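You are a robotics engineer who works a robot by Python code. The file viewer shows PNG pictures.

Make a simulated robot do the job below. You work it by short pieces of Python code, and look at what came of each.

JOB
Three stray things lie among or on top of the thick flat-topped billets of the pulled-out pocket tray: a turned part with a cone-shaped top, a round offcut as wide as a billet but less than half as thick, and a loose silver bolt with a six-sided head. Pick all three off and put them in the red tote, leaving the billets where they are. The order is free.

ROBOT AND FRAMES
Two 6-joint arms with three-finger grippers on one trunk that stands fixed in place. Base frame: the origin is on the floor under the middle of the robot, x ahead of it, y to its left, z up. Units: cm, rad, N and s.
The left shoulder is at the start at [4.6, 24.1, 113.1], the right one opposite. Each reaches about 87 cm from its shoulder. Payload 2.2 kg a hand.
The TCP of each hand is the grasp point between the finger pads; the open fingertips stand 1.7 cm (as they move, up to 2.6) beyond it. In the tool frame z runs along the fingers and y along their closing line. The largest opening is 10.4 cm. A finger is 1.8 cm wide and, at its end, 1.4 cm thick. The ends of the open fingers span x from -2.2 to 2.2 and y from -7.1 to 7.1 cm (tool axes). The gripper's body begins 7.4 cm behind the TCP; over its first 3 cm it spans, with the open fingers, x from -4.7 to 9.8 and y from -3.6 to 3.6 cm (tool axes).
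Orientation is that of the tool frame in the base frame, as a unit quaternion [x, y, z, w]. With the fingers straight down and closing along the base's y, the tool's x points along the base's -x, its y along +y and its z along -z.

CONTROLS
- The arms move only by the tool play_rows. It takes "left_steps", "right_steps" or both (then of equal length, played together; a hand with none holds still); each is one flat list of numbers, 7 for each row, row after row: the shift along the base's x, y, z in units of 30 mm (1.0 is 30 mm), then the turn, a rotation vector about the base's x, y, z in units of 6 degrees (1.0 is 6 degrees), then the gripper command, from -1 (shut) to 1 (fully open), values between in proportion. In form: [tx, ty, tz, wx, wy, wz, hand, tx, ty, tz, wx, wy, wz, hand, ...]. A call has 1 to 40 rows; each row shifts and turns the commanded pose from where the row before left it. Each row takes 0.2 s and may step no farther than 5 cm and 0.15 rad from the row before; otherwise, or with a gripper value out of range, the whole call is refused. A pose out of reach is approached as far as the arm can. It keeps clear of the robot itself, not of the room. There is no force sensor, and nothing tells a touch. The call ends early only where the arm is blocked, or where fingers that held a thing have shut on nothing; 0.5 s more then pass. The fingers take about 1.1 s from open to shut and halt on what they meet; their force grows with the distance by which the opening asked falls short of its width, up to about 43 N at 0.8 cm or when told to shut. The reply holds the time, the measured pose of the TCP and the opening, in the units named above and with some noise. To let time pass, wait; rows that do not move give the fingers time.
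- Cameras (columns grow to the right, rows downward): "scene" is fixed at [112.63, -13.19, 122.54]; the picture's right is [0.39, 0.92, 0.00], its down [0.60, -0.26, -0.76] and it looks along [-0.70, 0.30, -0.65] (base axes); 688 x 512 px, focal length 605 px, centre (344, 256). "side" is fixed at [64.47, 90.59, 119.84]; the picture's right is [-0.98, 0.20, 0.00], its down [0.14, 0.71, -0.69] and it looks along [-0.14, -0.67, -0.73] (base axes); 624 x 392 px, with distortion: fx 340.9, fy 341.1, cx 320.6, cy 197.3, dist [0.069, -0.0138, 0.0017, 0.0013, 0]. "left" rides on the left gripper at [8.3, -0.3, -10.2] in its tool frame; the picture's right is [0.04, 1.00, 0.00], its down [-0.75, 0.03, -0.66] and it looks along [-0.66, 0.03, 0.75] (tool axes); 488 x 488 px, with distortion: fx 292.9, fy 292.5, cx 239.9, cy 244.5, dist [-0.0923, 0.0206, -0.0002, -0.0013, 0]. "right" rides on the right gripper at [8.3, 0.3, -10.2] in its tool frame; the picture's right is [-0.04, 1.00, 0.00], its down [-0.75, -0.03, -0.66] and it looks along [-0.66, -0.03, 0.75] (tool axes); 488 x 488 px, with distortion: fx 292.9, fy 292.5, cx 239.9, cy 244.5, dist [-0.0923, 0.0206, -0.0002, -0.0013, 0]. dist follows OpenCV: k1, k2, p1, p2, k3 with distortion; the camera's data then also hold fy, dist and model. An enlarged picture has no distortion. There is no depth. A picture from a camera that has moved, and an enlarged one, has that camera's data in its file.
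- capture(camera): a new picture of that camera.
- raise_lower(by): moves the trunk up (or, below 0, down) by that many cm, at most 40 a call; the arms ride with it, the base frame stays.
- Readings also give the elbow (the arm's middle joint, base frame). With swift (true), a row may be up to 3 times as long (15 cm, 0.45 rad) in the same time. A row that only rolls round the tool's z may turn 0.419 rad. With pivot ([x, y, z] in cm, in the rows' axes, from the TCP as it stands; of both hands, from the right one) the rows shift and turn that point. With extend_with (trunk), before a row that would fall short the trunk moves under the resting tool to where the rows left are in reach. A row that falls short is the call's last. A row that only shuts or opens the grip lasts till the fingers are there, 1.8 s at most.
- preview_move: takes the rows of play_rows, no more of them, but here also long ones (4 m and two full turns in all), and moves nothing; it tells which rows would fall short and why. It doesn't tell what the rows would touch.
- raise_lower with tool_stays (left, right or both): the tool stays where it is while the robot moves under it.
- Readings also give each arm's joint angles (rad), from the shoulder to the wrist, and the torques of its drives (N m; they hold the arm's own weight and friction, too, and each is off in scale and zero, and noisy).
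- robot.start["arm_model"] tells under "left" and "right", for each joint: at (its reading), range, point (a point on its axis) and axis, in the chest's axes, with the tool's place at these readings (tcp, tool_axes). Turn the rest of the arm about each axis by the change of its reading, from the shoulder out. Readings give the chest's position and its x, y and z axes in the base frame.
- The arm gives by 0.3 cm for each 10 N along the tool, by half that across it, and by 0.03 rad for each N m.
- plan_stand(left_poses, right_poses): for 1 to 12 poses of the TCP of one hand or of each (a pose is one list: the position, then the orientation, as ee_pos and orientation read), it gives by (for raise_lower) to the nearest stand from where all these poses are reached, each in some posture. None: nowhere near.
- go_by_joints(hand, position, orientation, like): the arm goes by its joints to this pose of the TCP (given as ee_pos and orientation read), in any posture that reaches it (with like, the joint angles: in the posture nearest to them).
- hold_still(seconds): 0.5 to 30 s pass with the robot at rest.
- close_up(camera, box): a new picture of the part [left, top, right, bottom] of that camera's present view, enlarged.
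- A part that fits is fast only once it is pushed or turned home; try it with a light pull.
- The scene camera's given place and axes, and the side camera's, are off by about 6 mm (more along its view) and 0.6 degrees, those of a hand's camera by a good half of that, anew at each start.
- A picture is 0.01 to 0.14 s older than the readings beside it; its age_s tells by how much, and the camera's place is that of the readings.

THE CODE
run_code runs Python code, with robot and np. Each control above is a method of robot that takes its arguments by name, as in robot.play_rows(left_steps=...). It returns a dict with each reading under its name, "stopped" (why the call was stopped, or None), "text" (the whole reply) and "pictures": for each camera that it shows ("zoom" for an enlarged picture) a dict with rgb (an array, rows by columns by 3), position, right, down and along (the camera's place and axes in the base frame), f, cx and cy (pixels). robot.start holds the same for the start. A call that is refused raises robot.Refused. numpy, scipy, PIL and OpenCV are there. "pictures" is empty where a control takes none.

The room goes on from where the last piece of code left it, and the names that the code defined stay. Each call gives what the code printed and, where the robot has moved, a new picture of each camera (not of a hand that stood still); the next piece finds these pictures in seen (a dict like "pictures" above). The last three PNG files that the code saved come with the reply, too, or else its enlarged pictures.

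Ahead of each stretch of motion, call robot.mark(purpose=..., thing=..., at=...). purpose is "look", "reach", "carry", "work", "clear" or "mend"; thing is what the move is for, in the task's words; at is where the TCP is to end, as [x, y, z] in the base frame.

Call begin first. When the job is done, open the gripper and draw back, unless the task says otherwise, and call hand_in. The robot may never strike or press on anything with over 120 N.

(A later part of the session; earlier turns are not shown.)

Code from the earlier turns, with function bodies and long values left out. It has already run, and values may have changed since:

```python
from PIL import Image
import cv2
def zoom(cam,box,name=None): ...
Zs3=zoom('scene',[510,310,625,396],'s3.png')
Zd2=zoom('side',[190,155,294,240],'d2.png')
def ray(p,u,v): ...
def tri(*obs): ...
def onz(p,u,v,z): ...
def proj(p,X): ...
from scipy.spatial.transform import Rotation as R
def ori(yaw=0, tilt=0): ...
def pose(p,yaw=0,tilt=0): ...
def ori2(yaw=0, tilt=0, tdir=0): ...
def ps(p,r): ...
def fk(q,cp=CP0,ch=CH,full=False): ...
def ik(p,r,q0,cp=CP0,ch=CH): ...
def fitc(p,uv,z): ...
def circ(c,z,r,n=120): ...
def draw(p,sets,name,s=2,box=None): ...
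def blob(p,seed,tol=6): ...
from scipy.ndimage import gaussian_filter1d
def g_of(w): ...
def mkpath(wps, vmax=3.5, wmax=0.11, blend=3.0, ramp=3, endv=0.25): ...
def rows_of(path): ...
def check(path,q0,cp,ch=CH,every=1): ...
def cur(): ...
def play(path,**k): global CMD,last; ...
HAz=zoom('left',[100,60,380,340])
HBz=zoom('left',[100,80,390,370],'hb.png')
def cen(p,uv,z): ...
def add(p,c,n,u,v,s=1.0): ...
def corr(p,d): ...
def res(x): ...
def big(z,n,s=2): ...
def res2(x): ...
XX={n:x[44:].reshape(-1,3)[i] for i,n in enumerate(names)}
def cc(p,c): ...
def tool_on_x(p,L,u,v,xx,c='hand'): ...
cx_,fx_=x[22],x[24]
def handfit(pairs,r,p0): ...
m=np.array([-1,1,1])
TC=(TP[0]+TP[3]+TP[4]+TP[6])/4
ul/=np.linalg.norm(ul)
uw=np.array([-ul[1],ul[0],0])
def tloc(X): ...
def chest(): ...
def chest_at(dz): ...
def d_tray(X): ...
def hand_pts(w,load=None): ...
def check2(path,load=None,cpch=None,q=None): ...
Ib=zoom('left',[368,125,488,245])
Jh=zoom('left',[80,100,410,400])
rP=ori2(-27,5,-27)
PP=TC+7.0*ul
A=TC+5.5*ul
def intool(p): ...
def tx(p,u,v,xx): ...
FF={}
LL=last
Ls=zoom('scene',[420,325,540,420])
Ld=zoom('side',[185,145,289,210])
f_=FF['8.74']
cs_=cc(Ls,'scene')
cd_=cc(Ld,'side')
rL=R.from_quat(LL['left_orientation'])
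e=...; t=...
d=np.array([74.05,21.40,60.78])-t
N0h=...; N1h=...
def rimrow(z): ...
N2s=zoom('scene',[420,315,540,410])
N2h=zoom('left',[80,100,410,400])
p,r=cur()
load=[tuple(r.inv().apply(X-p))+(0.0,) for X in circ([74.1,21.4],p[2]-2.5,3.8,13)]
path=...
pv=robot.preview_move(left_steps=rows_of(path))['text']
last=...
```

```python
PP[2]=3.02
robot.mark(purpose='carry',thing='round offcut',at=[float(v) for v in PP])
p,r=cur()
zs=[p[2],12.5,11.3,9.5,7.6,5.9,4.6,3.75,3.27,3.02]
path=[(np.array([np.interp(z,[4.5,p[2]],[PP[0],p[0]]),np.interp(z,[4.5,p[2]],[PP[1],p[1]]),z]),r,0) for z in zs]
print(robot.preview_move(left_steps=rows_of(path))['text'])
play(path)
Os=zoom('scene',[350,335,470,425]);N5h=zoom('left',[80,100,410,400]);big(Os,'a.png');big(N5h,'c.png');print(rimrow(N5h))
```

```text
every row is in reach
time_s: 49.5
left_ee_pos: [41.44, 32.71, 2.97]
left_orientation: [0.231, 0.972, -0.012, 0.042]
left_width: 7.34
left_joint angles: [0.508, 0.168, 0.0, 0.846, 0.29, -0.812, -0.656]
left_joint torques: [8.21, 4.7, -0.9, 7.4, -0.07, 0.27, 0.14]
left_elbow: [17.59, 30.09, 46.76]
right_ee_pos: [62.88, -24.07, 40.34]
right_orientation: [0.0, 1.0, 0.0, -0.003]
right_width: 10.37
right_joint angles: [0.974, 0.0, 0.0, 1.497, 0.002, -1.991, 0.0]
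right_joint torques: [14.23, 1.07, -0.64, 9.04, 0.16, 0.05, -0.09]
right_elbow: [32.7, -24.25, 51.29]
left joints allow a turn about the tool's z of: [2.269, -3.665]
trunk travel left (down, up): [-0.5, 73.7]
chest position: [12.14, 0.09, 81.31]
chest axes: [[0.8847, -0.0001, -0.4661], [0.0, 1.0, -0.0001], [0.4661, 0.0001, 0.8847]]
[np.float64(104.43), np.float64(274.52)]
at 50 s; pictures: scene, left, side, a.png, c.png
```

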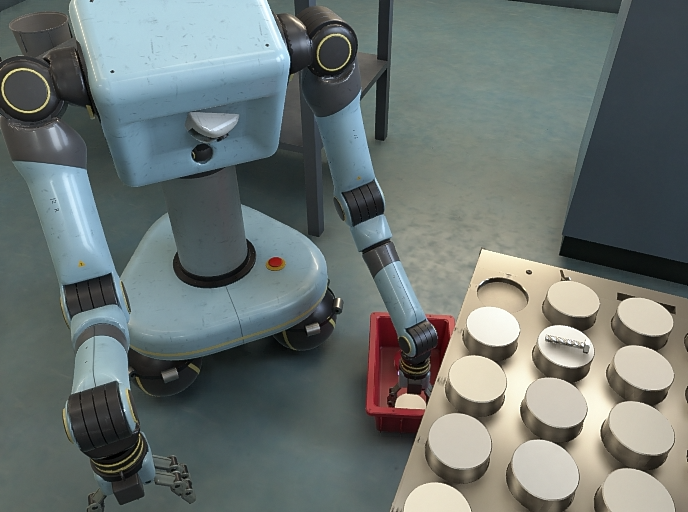

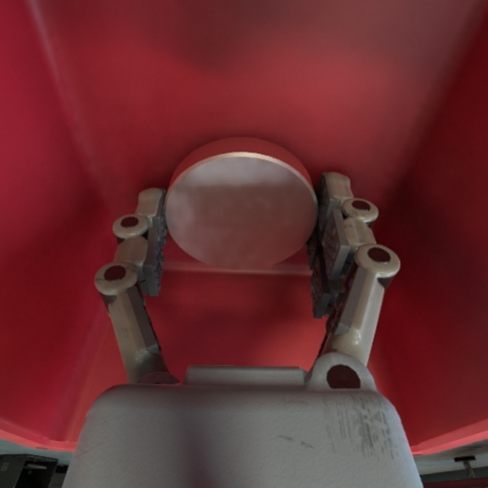

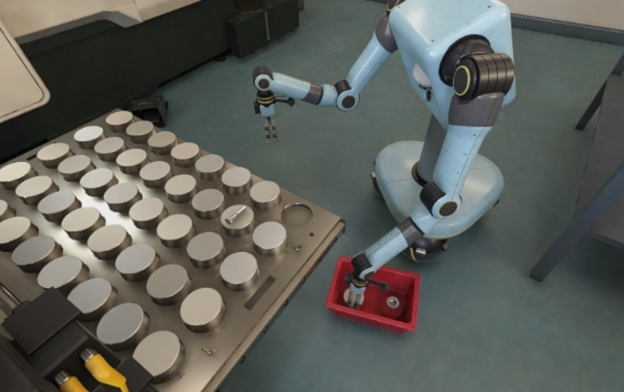

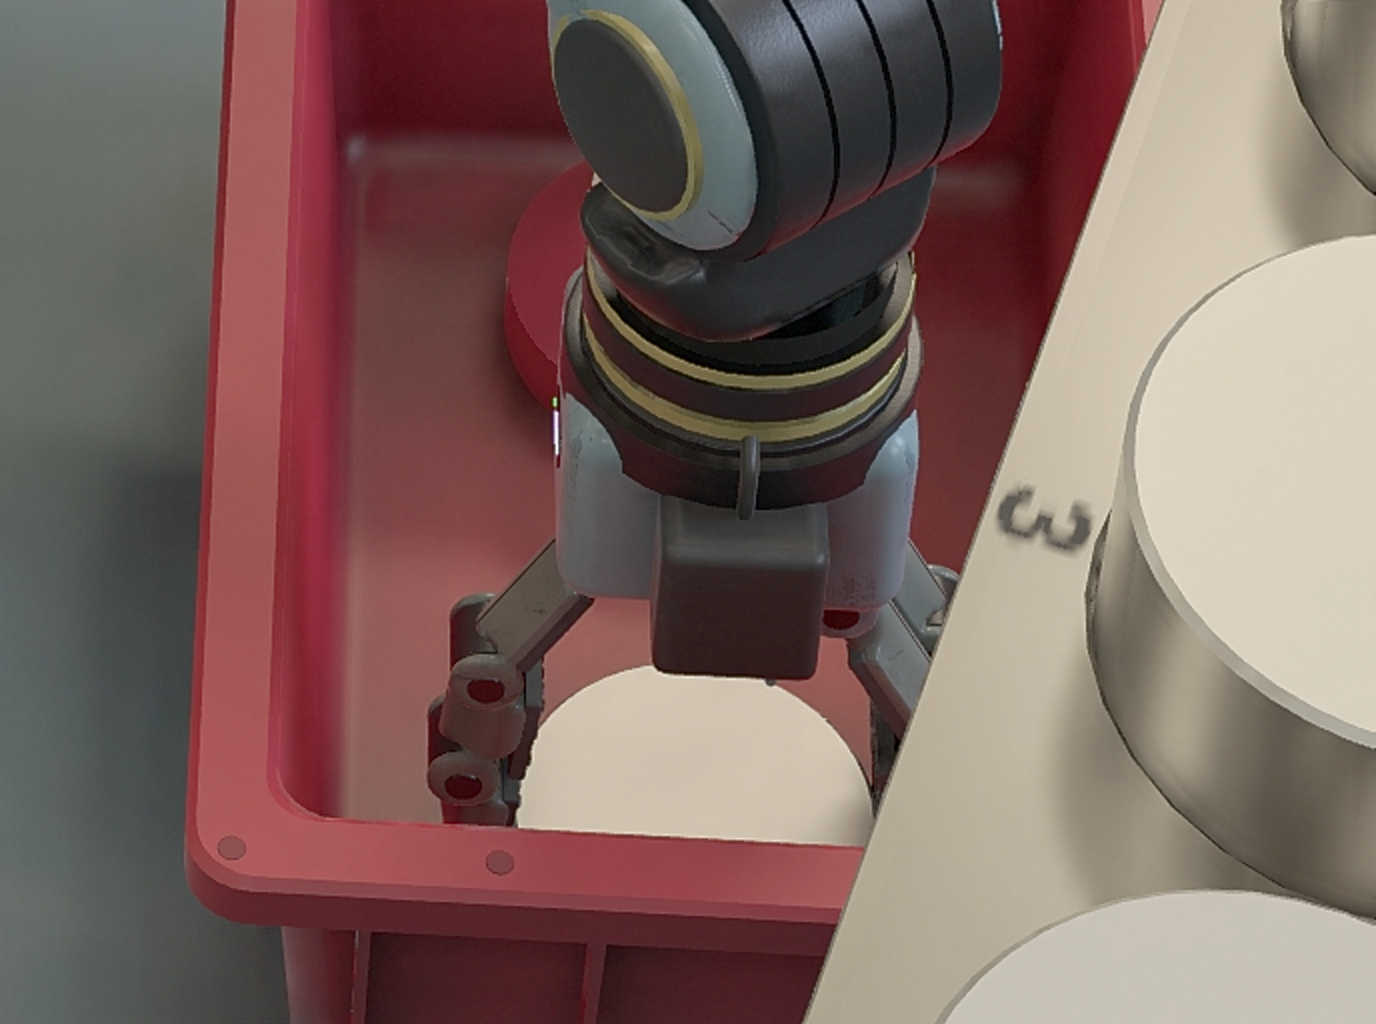

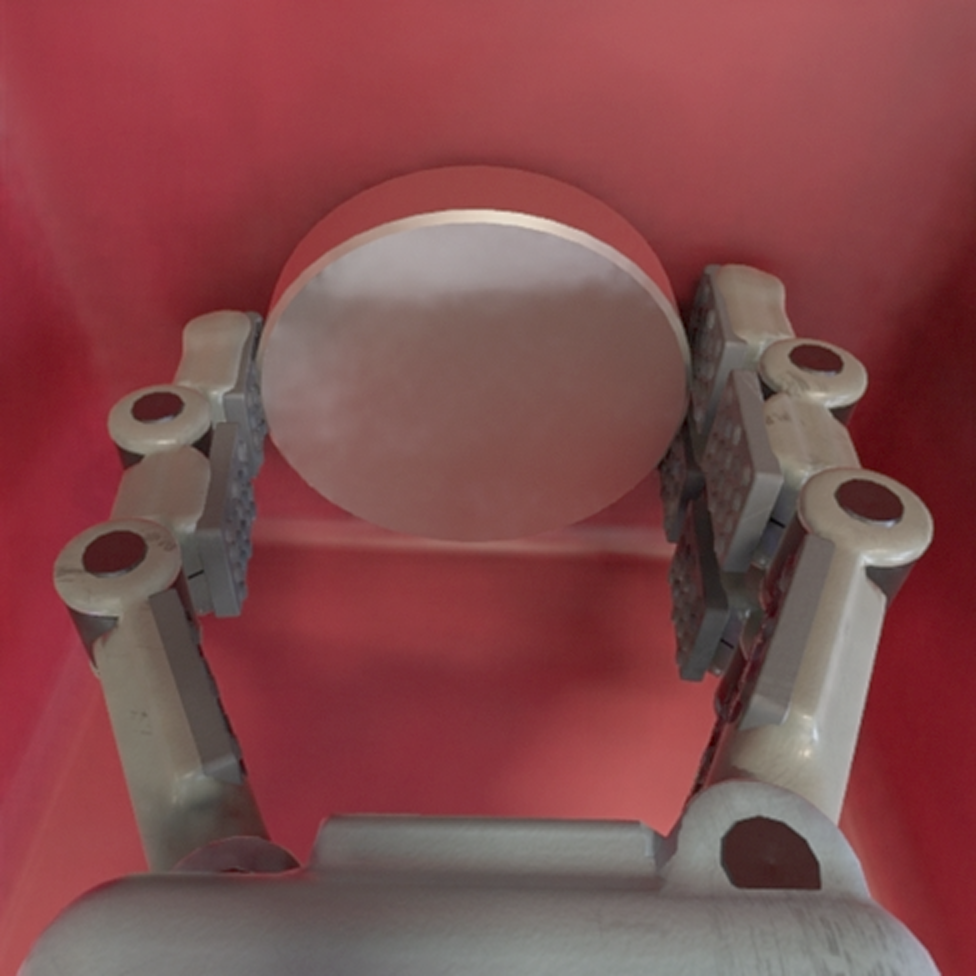

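```python
robot.mark(purpose='clear',thing='round offcut',at=[41.4,32.7,13.0])
last=robot.play_rows(left_steps=[0,0,0,0,0,0,g_of(8.5)]);print(last['left_ee_pos'],last['left_width'])
N6h=zoom('left',[80,100,410,400]);print(rimrow(N6h))
if last['left_width']>8.1:
    last=robot.raise_lower(by=10);print(last['text'])
zs3=cc(Zs3,'scene')
BT=tri((zs3,215,167),(cc(Zd2,'side'),323,238),(cc(HAz,'hand'),210,318),(cc(HBz,'hand'),190,389),(cc(Ib,'hand'),630/2,327/2));print(BT)
BN=tri((zs3,446,214),(cc(HAz,'hand'),261,355),(cc(HBz,'hand'),513/2,855/2),(cc(Ib,'hand'),818/2,716/2));print(BN)
d=XX['bhead']-XX['btip'];print(np.degrees(np.arctan2(d[1],d[0])),np.degrees(np.arcsin(d[2]/np.linalg.norm(d))),np.linalg.norm(d))
d=BN[0]-BT[0];print(np.degrees(np.arctan2(d[1],d[0])),np.degrees(np.arcsin(d[2]/np.linalg.norm(d))),np.linalg.norm(d))
print(onz(zs3,215,167,58.84),onz(zs3,446,214,59.15))
```

```text
[41.45, 32.7, 2.93] 8.51
[np.float64(102.0), np.float64(275.12)]
time_s: 51.9
left_ee_pos: [41.4, 32.87, 12.83]
left_orientation: [0.231, 0.972, -0.012, 0.042]
left_width: 8.51
left_joint angles: [0.494, 0.157, 0.0, 0.649, 0.295, -0.759, -0.695]
left_joint torques: [9.78, 4.92, -1.06, 6.07, -0.06, 0.22, 0.13]
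left_elbow: [18.92, 29.33, 57.79]
right_ee_pos: [62.75, -24.11, 50.24]
right_orientation: [0.0, 1.0, 0.0, -0.004]
right_width: 10.37
right_joint angles: [0.927, 0.0, 0.0, 1.312, 0.0, -1.916, 0.0]
right_joint torques: [15.49, 0.13, -0.08, 9.49, 0.11, -0.07, -0.1]
right_elbow: [32.0, -24.19, 63.77]
trunk travel left (down, up): [-10.5, 63.7]
chest position: [8.44, -0.01, 91.19]
chest axes: [[0.9456, 0.0, -0.3254], [0.0, 1.0, -0.0001], [0.3254, 0.0001, 0.9456]]
(array([72.42, 33.32, 58.95]), [0.09, 0.03, 0.2, 0.08, 0.18])
(array([75.91, 36.95, 59.27]), [0.06, 0.12, 0.03, 0.14])
46.545274356620354 4.1793978679362125 5.633300768675597
46.126457246886986 3.6361357396895344 5.045730868764205
[72.44 33.31 58.84] [75.9  37.03 59.15]
at 52 s; pictures: scene, right, left, side, 167_zoom.png
```

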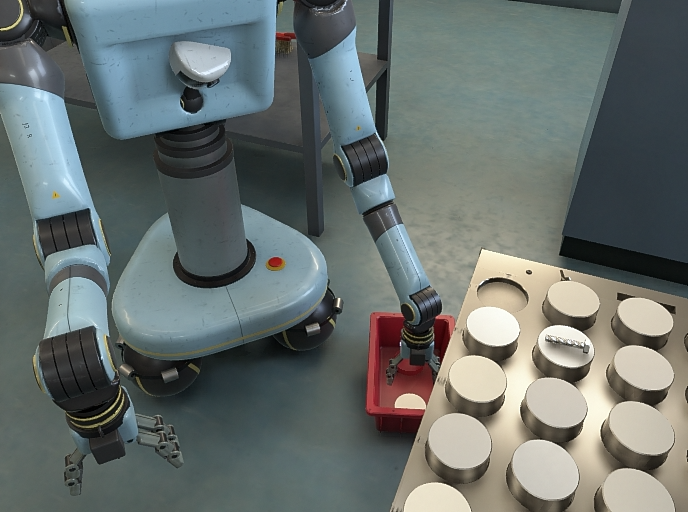

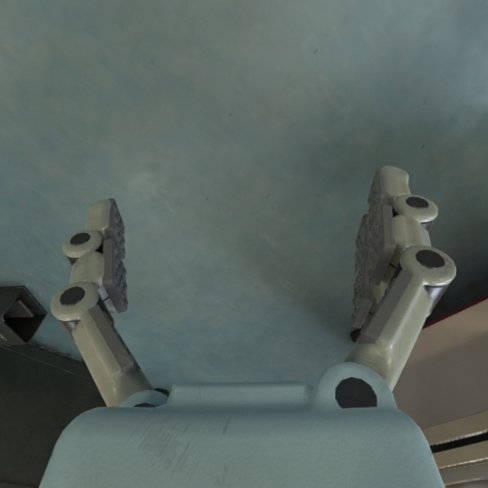

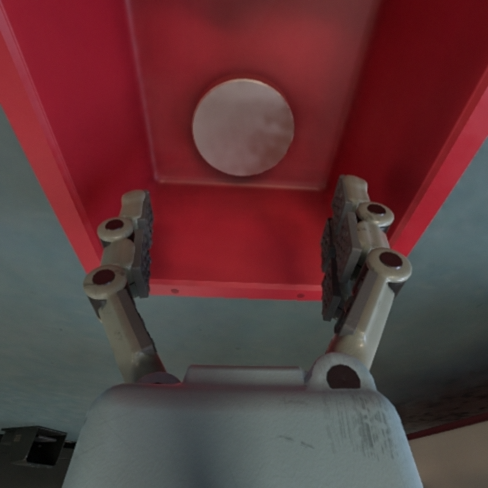

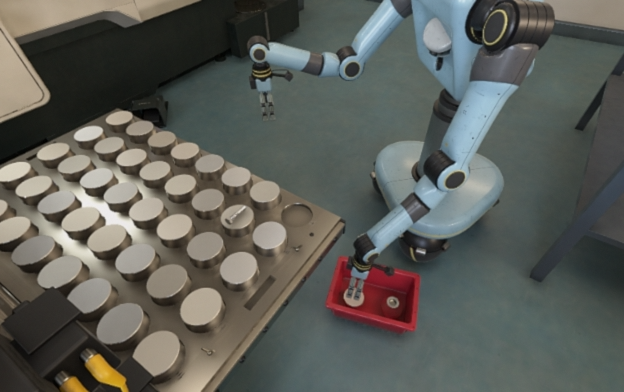

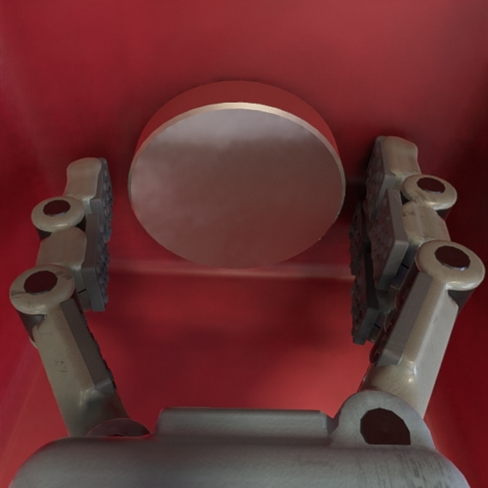

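```python
PB=np.array([74.17,35.15,60.95]);rBo=ori2(46.5,0,46.5)
p,r=cur()
path=mkpath([(p,r,8.5),([39.8,32.5,23],ori2(-22,6,-20),8),([39,26.5,45.5],ori2(0,15,0),5),([50.5,23.5,61.8],ori2(15,31,3),3.2),([62,28.5,64.7],ori2(30,27,8),3.0),([69.5,32.5,65],ori2(41,14,10),3.0),(PB+[0,0,3],rBo,3.0)],vmax=4,wmax=0.10,blend=2.0)
check2(path+[(PB,rBo,3)])
print(robot.preview_move(left_steps=rows_of(path+[(PB-[0,0,0.3],rBo,3)]))['text'])
```

```text
0 [41.4  32.87 12.83] [ 0.5   0.16  0.    0.64  0.29 -0.76 -0.7 ] err 0.0 dq 0.01 elb [19. 29. 58.] clear 9.6 9.1
1 [41.25 32.84 13.78] [ 0.45  0.16  0.    0.75  0.28 -0.81 -0.66] err 0.0 dq 0.11 elb [17. 30. 57.] clear 9.0 8.8
2 [40.95 32.77 15.69] [ 0.37  0.17  0.    0.93  0.27 -0.9  -0.61] err 0.0 dq 0.17 elb [15. 30. 57.] clear 7.9 7.7
3 [40.5  32.66 18.56] [ 0.29  0.19  0.    1.13  0.27 -1.01 -0.54] err 0.0 dq 0.2 elb [12. 30. 57.] clear 6.6 6.5
4 [39.96 32.41 22.37] [ 0.2   0.21  0.    1.35  0.26 -1.13 -0.45] err 0.0 dq 0.22 elb [ 9. 31. 57.] clear 5.9 5.9
5 [39.69 31.66 26.13] [ 0.14  0.22  0.    1.54  0.26 -1.23 -0.35] err 0.0 dq 0.19 elb [ 7. 32. 57.] clear 6.6 6.6
6 [39.56 30.67 29.86] [ 0.09  0.22  0.    1.7   0.24 -1.31 -0.24] err 0.0 dq 0.17 elb [ 5. 32. 57.] clear 7.8 7.8
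7 [39.42 29.67 33.6 ] [ 0.05  0.22  0.    1.85  0.23 -1.39 -0.14] err 0.0 dq 0.15 elb [ 4. 32. 58.] clear 9.0 9.0
8 [39.29 28.68 37.33] [ 0.03  0.21  0.    1.99  0.2  -1.47 -0.06] err 0.0 dq 0.14 elb [ 3. 31. 58.] clear 10.0 10.4
9 [39.16 27.68 41.07] [ 0.02  0.19  0.    2.12  0.17 -1.56  0.02] err 0.0 dq 0.13 elb [ 3. 31. 58.] clear 9.6 12.5
10 [39.32 26.74 44.73] [ 0.03  0.16  0.    2.23  0.14 -1.66  0.08] err 0.0 dq 0.11 elb [ 3. 29. 57.] clear 9.9 14.9
11 [40.83 26.04 48.04] [ 0.08  0.12  0.    2.29  0.11 -1.73  0.12] err 0.0 dq 0.07 elb [ 5. 28. 57.] clear 9.1 16.5
12 [43.   25.46 51.17] [ 0.16  0.09  0.    2.32  0.08 -1.79  0.15] err 0.0 dq 0.07 elb [ 7. 27. 56.] clear 8.1 17.9
13 [45.21 24.88 54.3 ] [ 0.24  0.05  0.    2.34  0.04 -1.84  0.17] err 0.0 dq 0.08 elb [10. 26. 56.] clear 7.1 19.5
14 [47.41 24.31 57.42] [ 0.33 -0.    0.    2.35 -0.02 -1.88  0.18] err 0.0 dq 0.09 elb [13. 24. 56.] clear 6.1 20.9
15 [49.7  23.87 60.4 ] [ 0.42 -0.05  0.    2.35 -0.07 -1.92  0.19] err 0.0 dq 0.09 elb [16. 22. 57.] clear 6.0 21.7
16 [52.61 24.47 62.25] [ 0.53 -0.02  0.    2.28 -0.06 -1.95  0.27] err 0.0 dq 0.11 elb [20. 23. 58.] clear 5.7 20.5
17 [56.03 25.9  63.19] [ 0.64  0.04  0.    2.16 -0.01 -1.96  0.38] err 0.0 dq 0.12 elb [24. 26. 59.] clear 3.8 18.0
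18 [59.47 27.4  64.05] [ 0.75  0.09  0.    2.03  0.04 -1.96  0.47] err 0.0 dq 0.13 elb [27. 27. 61.] clear 3.0 15.9
19 [62.57 28.84 64.65] [ 0.85  0.12  0.    1.88  0.07 -1.96  0.54] err 0.0 dq 0.15 elb [30. 28. 63.] clear 2.6 14.3
20 [65.12 30.16 64.82] [ 0.95  0.15  0.    1.72  0.09 -1.97  0.59] err 0.0 dq 0.16 elb [33. 29. 65.] clear 2.9 13.4
21 [67.56 31.47 64.92] [ 1.06  0.16  0.    1.54  0.11 -1.96  0.63] err 0.0 dq 0.18 elb [35. 30. 67.] clear 3.2 13.2
22 [69.78 32.67 64.86] [ 1.17  0.17  0.    1.33  0.11 -1.95  0.66] err 0.0 dq 0.2 elb [37. 30. 70.] clear 3.3 13.8
23 [71.59 33.68 64.53] [ 1.28  0.18  0.    1.1   0.1  -1.92  0.66] err 0.0 dq 0.23 elb [40. 30. 73.] clear 3.3 15.4
24 [72.88 34.42 64.24] [ 1.39  0.18  0.    0.89  0.09 -1.88  0.66] err 0.0 dq 0.22 elb [41. 30. 77.] clear 3.2 16.7
25 [73.74 34.91 64.05] [ 1.48  0.18  0.    0.7   0.07 -1.83  0.66] err 0.0 dq 0.19 elb [42. 30. 79.] clear 3.2 18.0
26 [74.17 35.15 63.95] [ 1.54  0.18  0.    0.57  0.06 -1.78  0.66] err 0.0 dq 0.13 elb [43. 30. 81.] clear 3.2 19.0
27 [74.17 35.15 60.95] [ 1.52  0.18  0.    0.52  0.07 -1.71  0.66] err 0.0 dq 0.07 elb [43. 30. 81.] clear 0.2 17.2
every row is in reach
at 52 s; pictures: scene, side
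```

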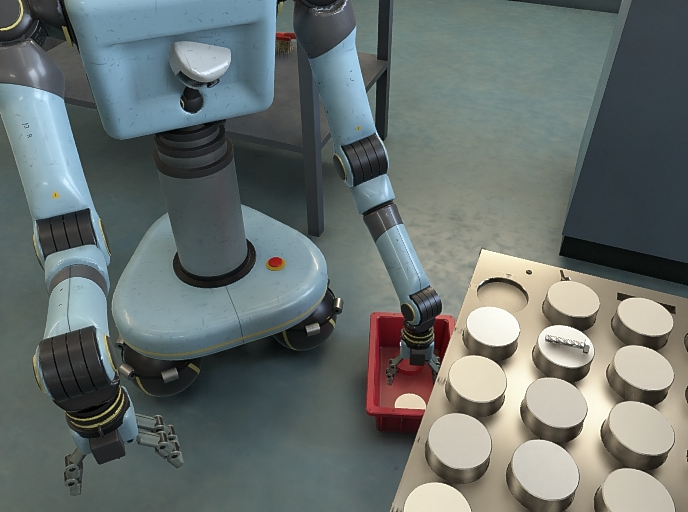

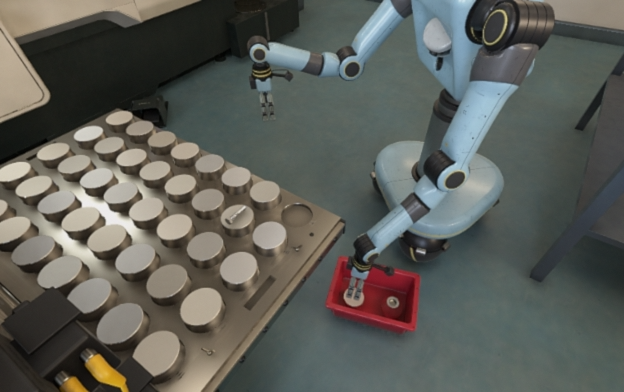

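```python
p,r=cur()
path=mkpath([(p,r,8.5),([39.8,32.5,23],ori2(-22,6,-20),7.5),([39,26.5,45.5],ori2(0,15,0),4.5),([50.5,23.5,61.8],ori2(15,31,3),3.0),([62,28.5,64.7],ori2(30,27,8),3.0),([69.5,32.5,65],ori2(41,14,10),3.0),(PB+[0,0,3.4],rBo,3.0),(PB+[0,0,1.7],rBo,3.0)],vmax=4,wmax=0.10,blend=1.3,endv=0.2)
robot.mark(purpose='reach',thing='silver bolt',at=[float(v) for v in PB])
play(path);LP=last
Ps=zoom('scene',[510,290,630,380]);Pd=zoom('side',[185,175,289,240]);Ph=zoom('left',[130,120,360,320])
big(Ps,'a.png');big(Pd,'b.png');big(Ph,'c.png')
```

```text
time_s: 57.6
left_ee_pos: [74.2, 35.02, 62.65]
left_orientation: [-0.393, 0.919, 0.004, 0.001]
left_width: 2.99
left_joint angles: [1.525, 0.173, 0.0, 0.564, 0.056, -1.763, 0.658]
left_joint torques: [25.95, 2.91, -1.06, 9.27, 0.01, 0.02, 0.11]
left_elbow: [42.87, 29.88, 81.33]
right_ee_pos: [62.95, -24.14, 50.44]
right_orientation: [0.0, 1.0, 0.0, -0.003]
right_width: 10.37
right_joint angles: [0.927, 0.0, 0.0, 1.316, 0.0, -1.918, 0.0]
right_joint torques: [16.03, 1.22, 0.28, 9.62, 0.08, 0.02, -0.1]
right_elbow: [32.0, -24.19, 63.77]
left joints allow a turn about the tool's z of: [3.665, -2.269]
trunk travel left (down, up): [-10.5, 63.7]
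chest position: [8.46, -0.0, 91.19]
chest axes: [[0.9455, 0.0, -0.3256], [0.0, 1.0, -0.0001], [0.3256, 0.0001, 0.9455]]
at 58 s; pictures: scene, left, side, a.png, b.png, c.png
```

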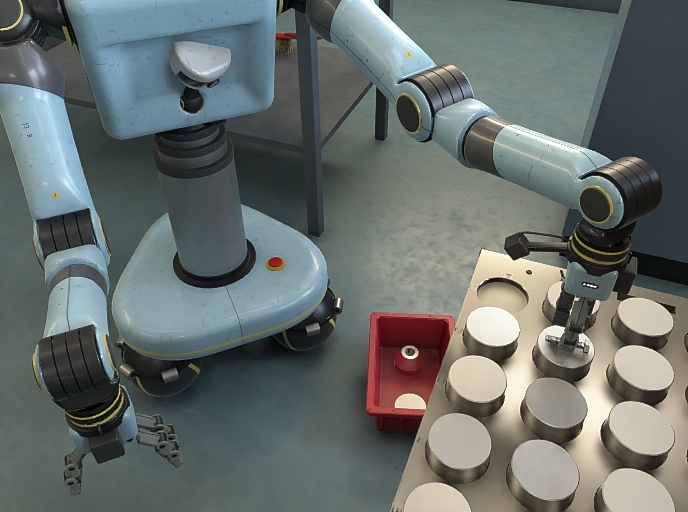

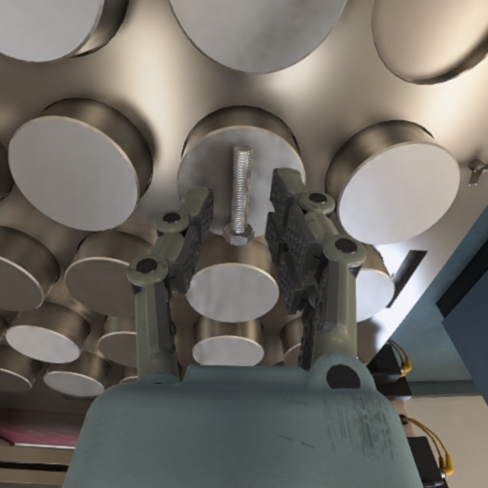

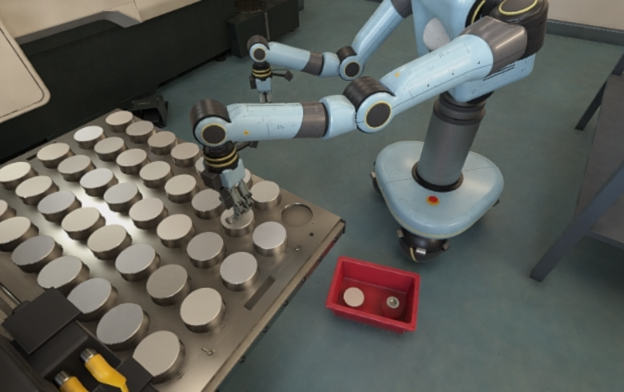

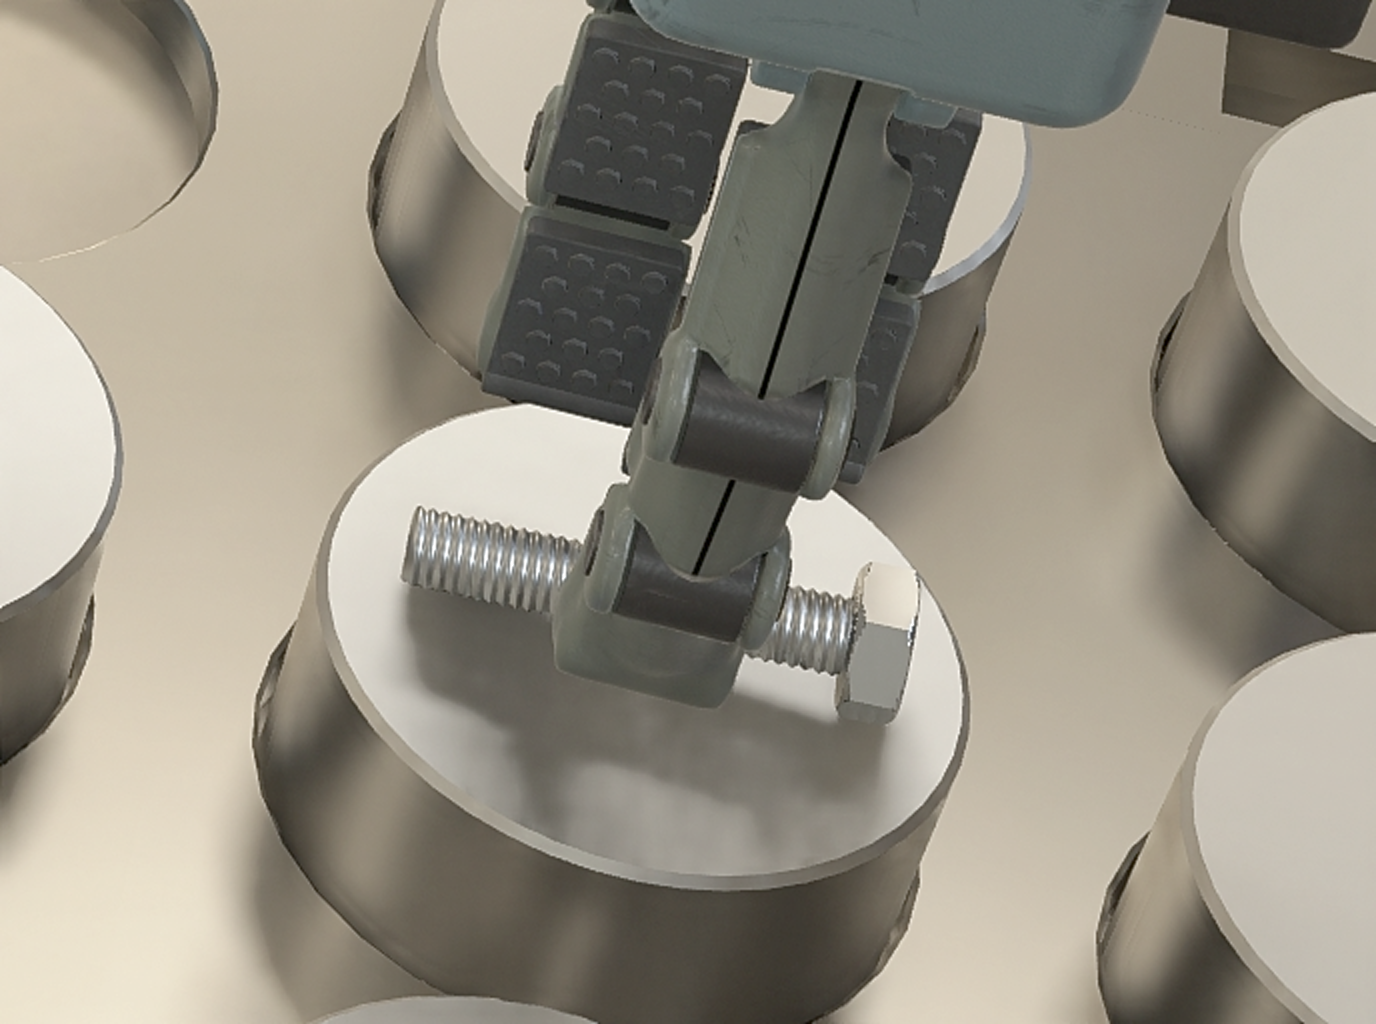

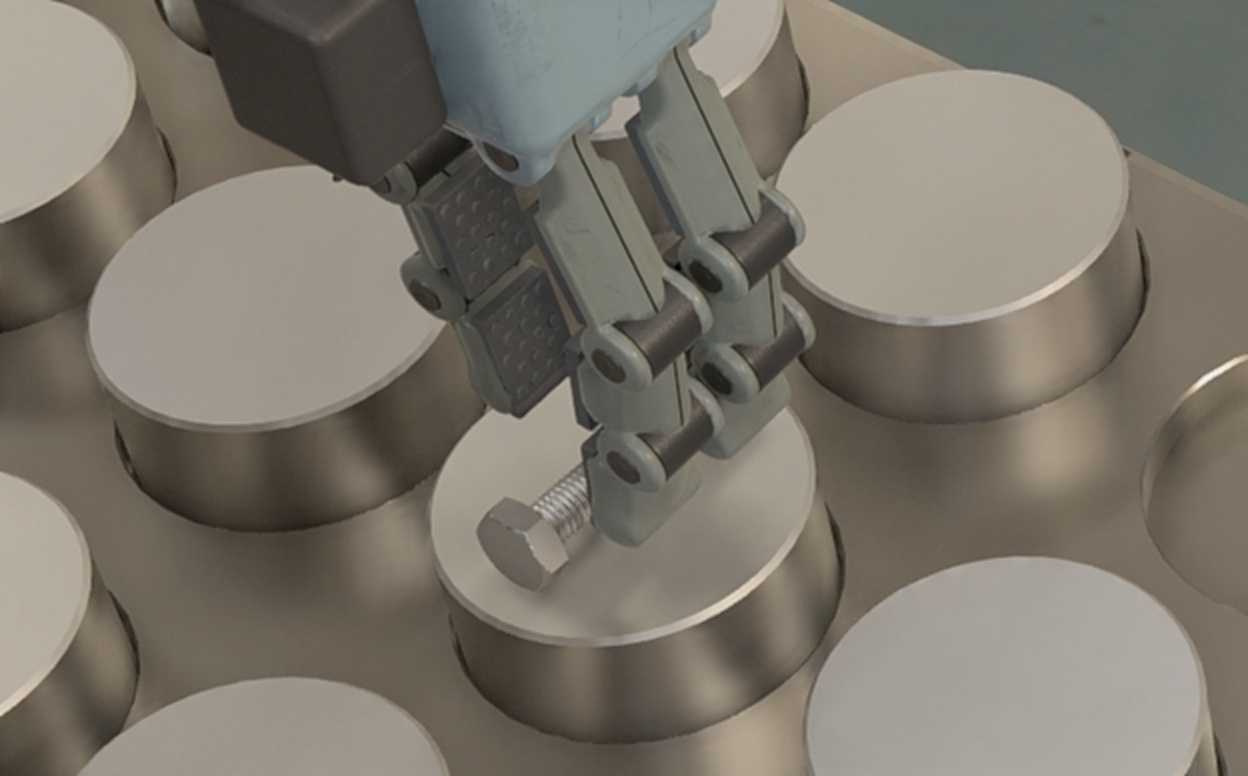

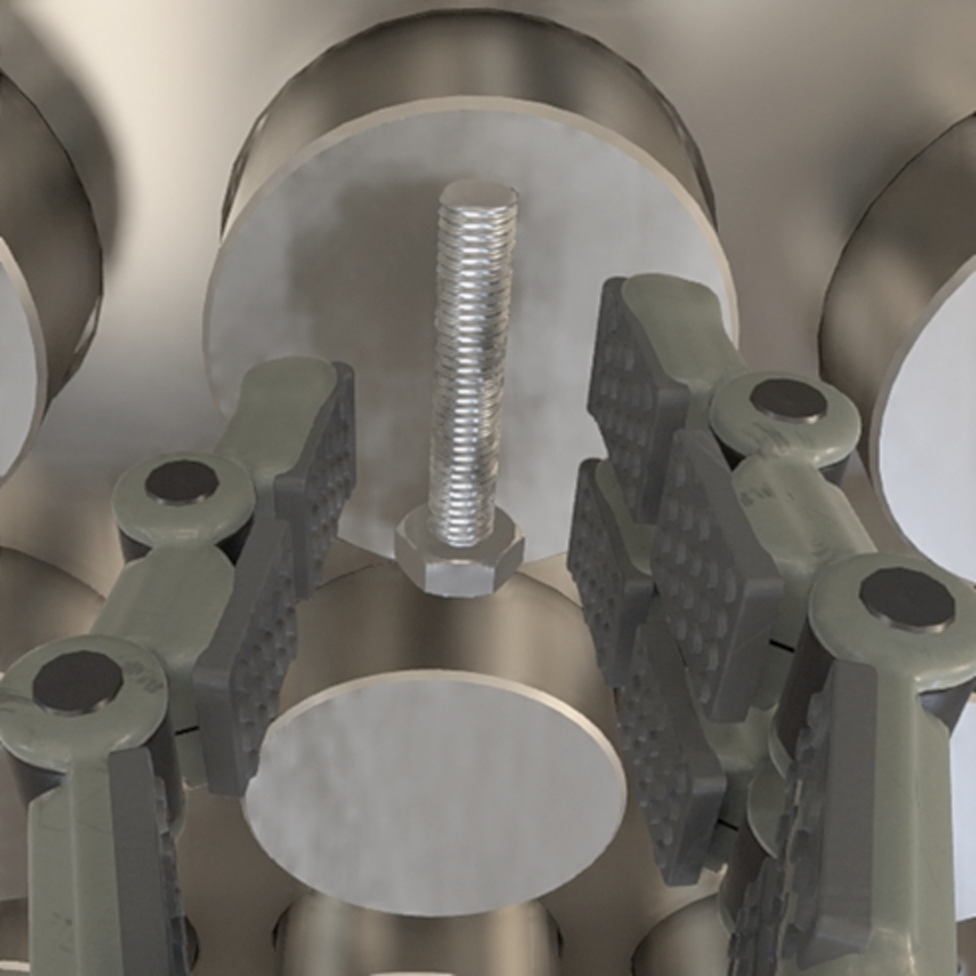

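```python
f_=np.array([tx(Ph,u/2,v/2,xx) for u,v,xx in [(181,481,cx_),(77,681,cx_),(788,399,cx_+fx_),(907,597,cx_+fx_),(604,279,.9+fx_),(353,366,.9),(655,274,.8+fx_),(298,356,.8)]]);print(f_)
FF['3']=f_
cs_=cc(Ps,'scene');cd_=cc(Pd,'side');rPp=R.from_quat(LP['left_orientation'])
t,e=handfit([(cd_,f_[0]*m,424/2,295/2),(cd_,f_[2]*m,622/2,467/2),(cd_,f_[3]*m,608/2,366/2),(cd_,f_[5]*m,518/2,417/2),
 (cs_,f_[4],483/2,383/2),(cs_,f_[4]*m,861/2,473/2),(cs_,f_[2],533/2,142/2),(cs_,f_[0],593/2,541/2),(cs_,f_[1],651/2,393/2)],rPp,LP['left_ee_pos']);print(t,e)
for X in (XX['btip'],BN[0],XX['B2']): print(rPp.inv().apply(X-t))
# hand camera only
hp_=intool(Ph)
for zt in (4.2,4.3,4.4):
    print(zt,fitc(hp_,np.array([(211,330),(470,109),(731,320),(300,165),(640,160),(370,551),(545,557)])/2,zt),onz(hp_,479/2,193/2,zt-.5),onz(hp_,461/2,528/2,zt-.82))
print(fitc(cc(Ps,'scene'),np.array([(328,570),(470,412),(962,705),(725,876),(450,775),(900,830)])/2,58.34))
```

```text
[[ 1.04 -3.14 -0.32]
 [ 1.04 -3.51 -3.34]
 [ 2.36  3.1  -0.34]
 [ 2.36  3.49 -3.35]
 [ 2.23  1.48  2.4 ]
 [ 0.9  -1.51  2.42]
 [ 2.13  2.15  2.8 ]
 [ 0.8  -2.24  2.78]]
[74.23 35.14 62.71] [ 0.3  -0.91 -0.08  0.12 -0.11 -0.25  1.42  0.28 -0.56  2.77  1.61  4.54  0.04 -1.65  0.19 -0.47 -0.55 -4.15]
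[ 2.59 -0.03  3.8 ]
[-2.45  0.01  3.45]
[-0.2   0.04  4.39]
4.2 (array([-0.14,  0.02]), np.float64(3.6675080757149505), np.float64(0.02475602666320631)) [ 2.66 -0.01  3.7 ] [-2.35 -0.02  3.38]
4.3 (array([-0.2 ,  0.02]), np.float64(3.691955758035781), np.float64(0.02492105083299423)) [ 2.62 -0.01  3.8 ] [-2.43 -0.02  3.48]
4.4 (array([-0.26,  0.03]), np.float64(3.716403440356613), np.float64(0.025086075002785257)) [ 2.58 -0.01  3.9 ] [-2.51 -0.02  3.58]
(array([74.33, 35.43]), np.float64(3.7204389425264046), np.float64(0.05379549939471451))
at 58 s; pictures: none, as the robot has not moved
```

```python
robot.mark(purpose='reach',thing='silver bolt',at=[74.2,35.05,60.9])
rows=[]
for dz,w in ((0.5,3.0),(0.65,2.4),(0.43,2.4),(0.19,2.4)): rows+=[0,0,-dz/3,0,0,0,g_of(w)]
rows+=[0,0,0,0,0,0,g_of(2.4)]+[0,0,0,0,0,0,-1]*2
last=robot.play_rows(left_steps=rows);print(last['text']);LQ=last
Qs=zoom('scene',[510,290,630,380]);Qd=zoom('side',[185,175,289,240]);Qh=zoom('left',[160,130,330,300])
big(Qs,'a.png');big(Qd,'b.png');big(Qh,'c.png')
```

```text
time_s: 59.6
left_ee_pos: [74.2, 35.13, 60.98]
left_orientation: [-0.393, 0.92, 0.002, 0.0]
left_width: 0.95
left_joint angles: [1.51, 0.173, 0.0, 0.538, 0.059, -1.721, 0.658]
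left_joint torques: [25.8, 3.06, -0.9, 8.54, -0.14, 0.0, 0.06]
left_elbow: [42.97, 29.82, 80.92]
right_ee_pos: [62.95, -24.15, 50.44]
right_orientation: [0.0, 1.0, 0.0, -0.003]
right_width: 10.37
right_joint angles: [0.927, 0.0, 0.0, 1.316, 0.0, -1.918, 0.0]
right_joint torques: [16.0, 0.68, 0.03, 9.15, 0.08, 0.04, -0.07]
right_elbow: [32.0, -24.19, 63.77]
left joints allow a turn about the tool's z of: [3.665, -2.269]
trunk travel left (down, up): [-10.5, 63.7]
chest position: [8.46, -0.01, 91.19]
chest axes: [[0.9455, 0.0, -0.3256], [0.0, 1.0, 0.0], [0.3256, 0.0, 0.9455]]
at 60 s; pictures: scene, left, side, a.png, b.png, c.png
```

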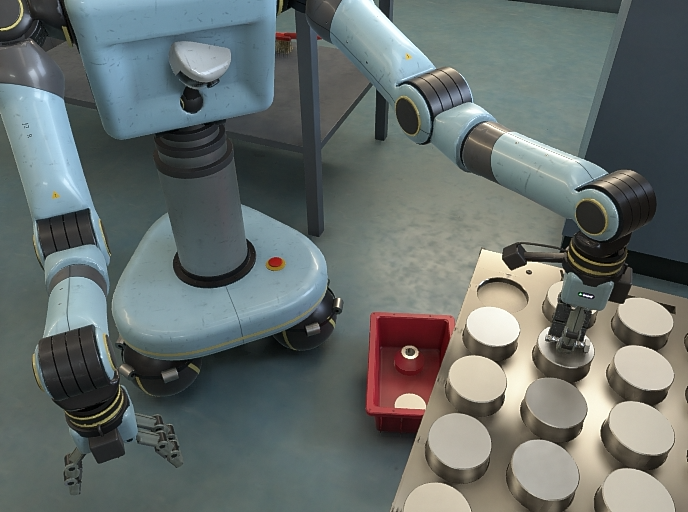

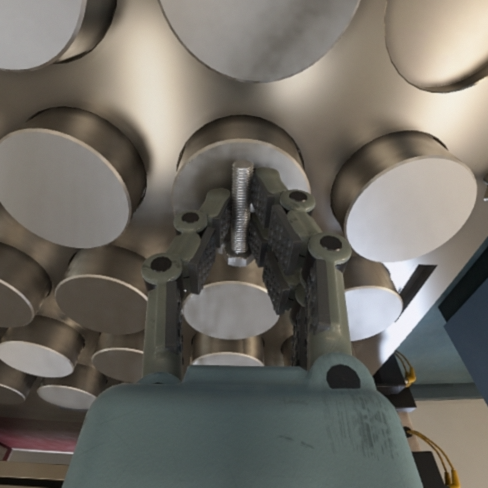

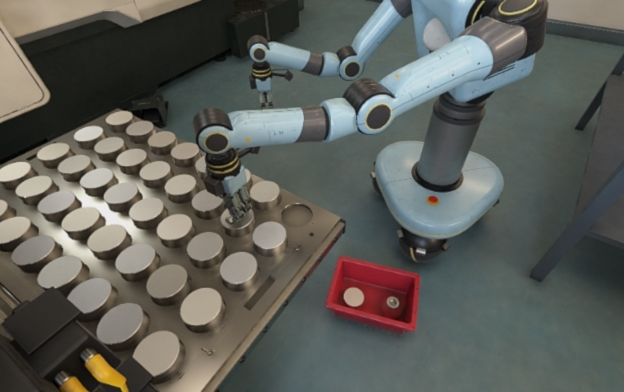

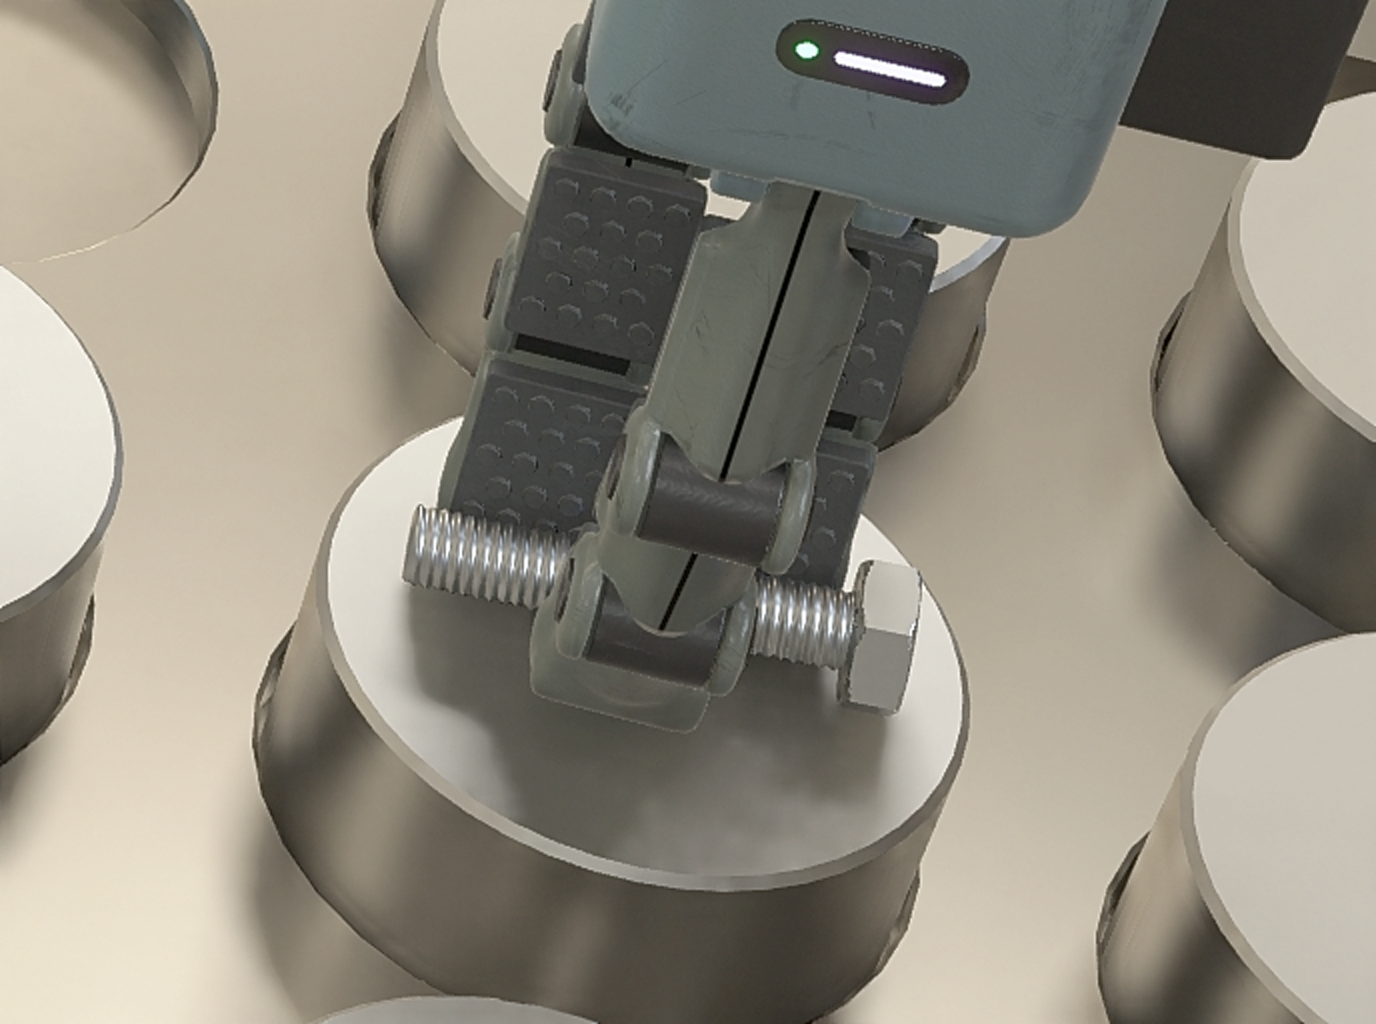

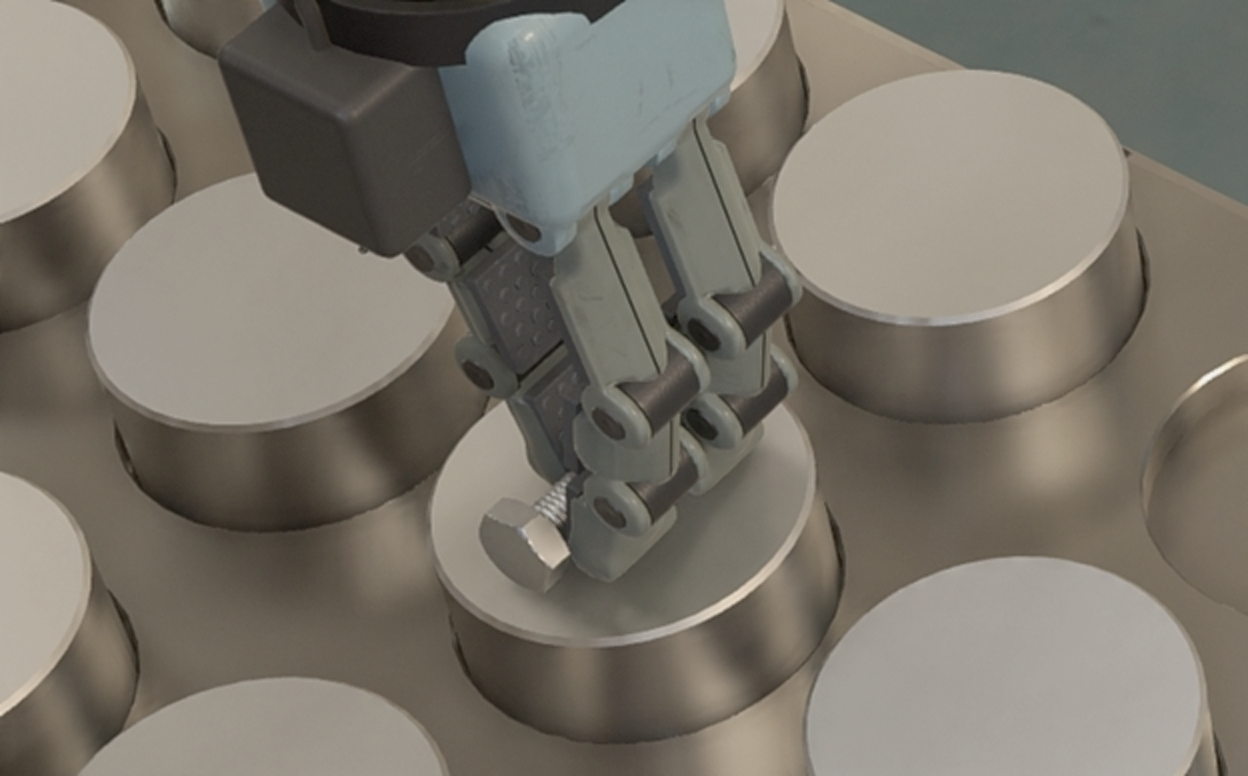

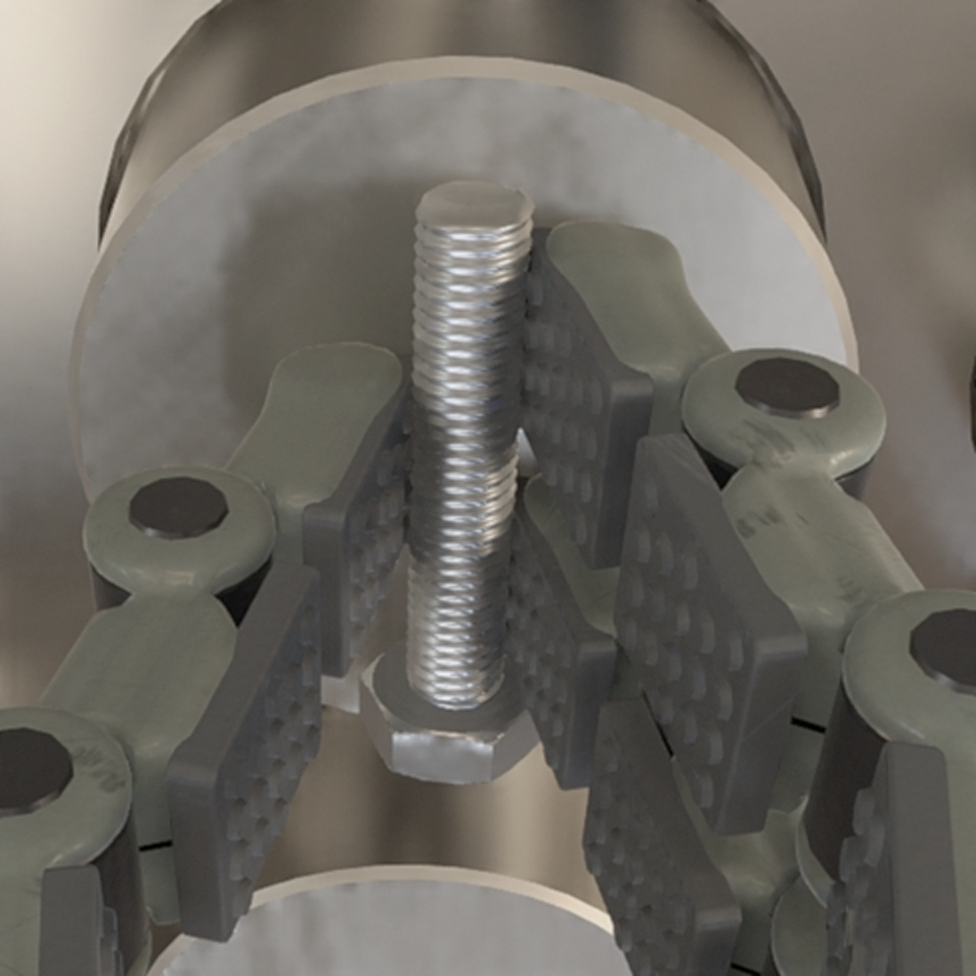

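```python
PD=TC+0.2*ul+2.5*uw;PD[2]=3.05;print(PD)
robot.mark(purpose='carry',thing='silver bolt',at=[float(v) for v in PD])
last=robot.play_rows(left_steps=sum([[0,0,dz/3,0,0,0,-1] for dz in (0.15,0.35,0.6,0.8,0.7,0.4)],[]));print(last['text'])
Rs=zoom('scene',[510,290,630,380]);Rh=zoom('left',[160,130,330,300]);Td=zoom('side',[310,240,440,345])
big(Rs,'a.png');Image.fromarray(np.hstack([Qh['rgb'],Rh['rgb']])).save('b.png');big(Td,'c.png')
```

```text
[36.6  38.03  3.05]
time_s: 61.2
left_ee_pos: [74.27, 35.0, 64.0]
left_orientation: [-0.393, 0.919, 0.004, 0.0]
left_width: 0.95
left_joint angles: [1.541, 0.173, 0.0, 0.571, 0.054, -1.784, 0.658]
left_joint torques: [26.47, 2.84, -1.04, 9.05, -0.01, 0.05, 0.1]
left_elbow: [43.12, 29.78, 81.24]
right_ee_pos: [62.96, -24.15, 50.45]
right_orientation: [0.0, 1.0, 0.0, -0.003]
right_width: 10.37
right_joint angles: [0.927, 0.0, 0.0, 1.316, 0.0, -1.918, 0.0]
right_joint torques: [16.16, 0.13, 0.07, 8.97, 0.1, 0.03, -0.04]
right_elbow: [32.0, -24.19, 63.77]
left joints allow a turn about the tool's z of: [3.665, -2.269]
trunk travel left (down, up): [-10.5, 63.7]
chest position: [8.46, -0.01, 91.19]
chest axes: [[0.9455, 0.0, -0.3256], [0.0, 1.0, -0.0001], [0.3256, 0.0001, 0.9455]]
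at 61 s; pictures: scene, left, side, a.png, b.png, c.png
```

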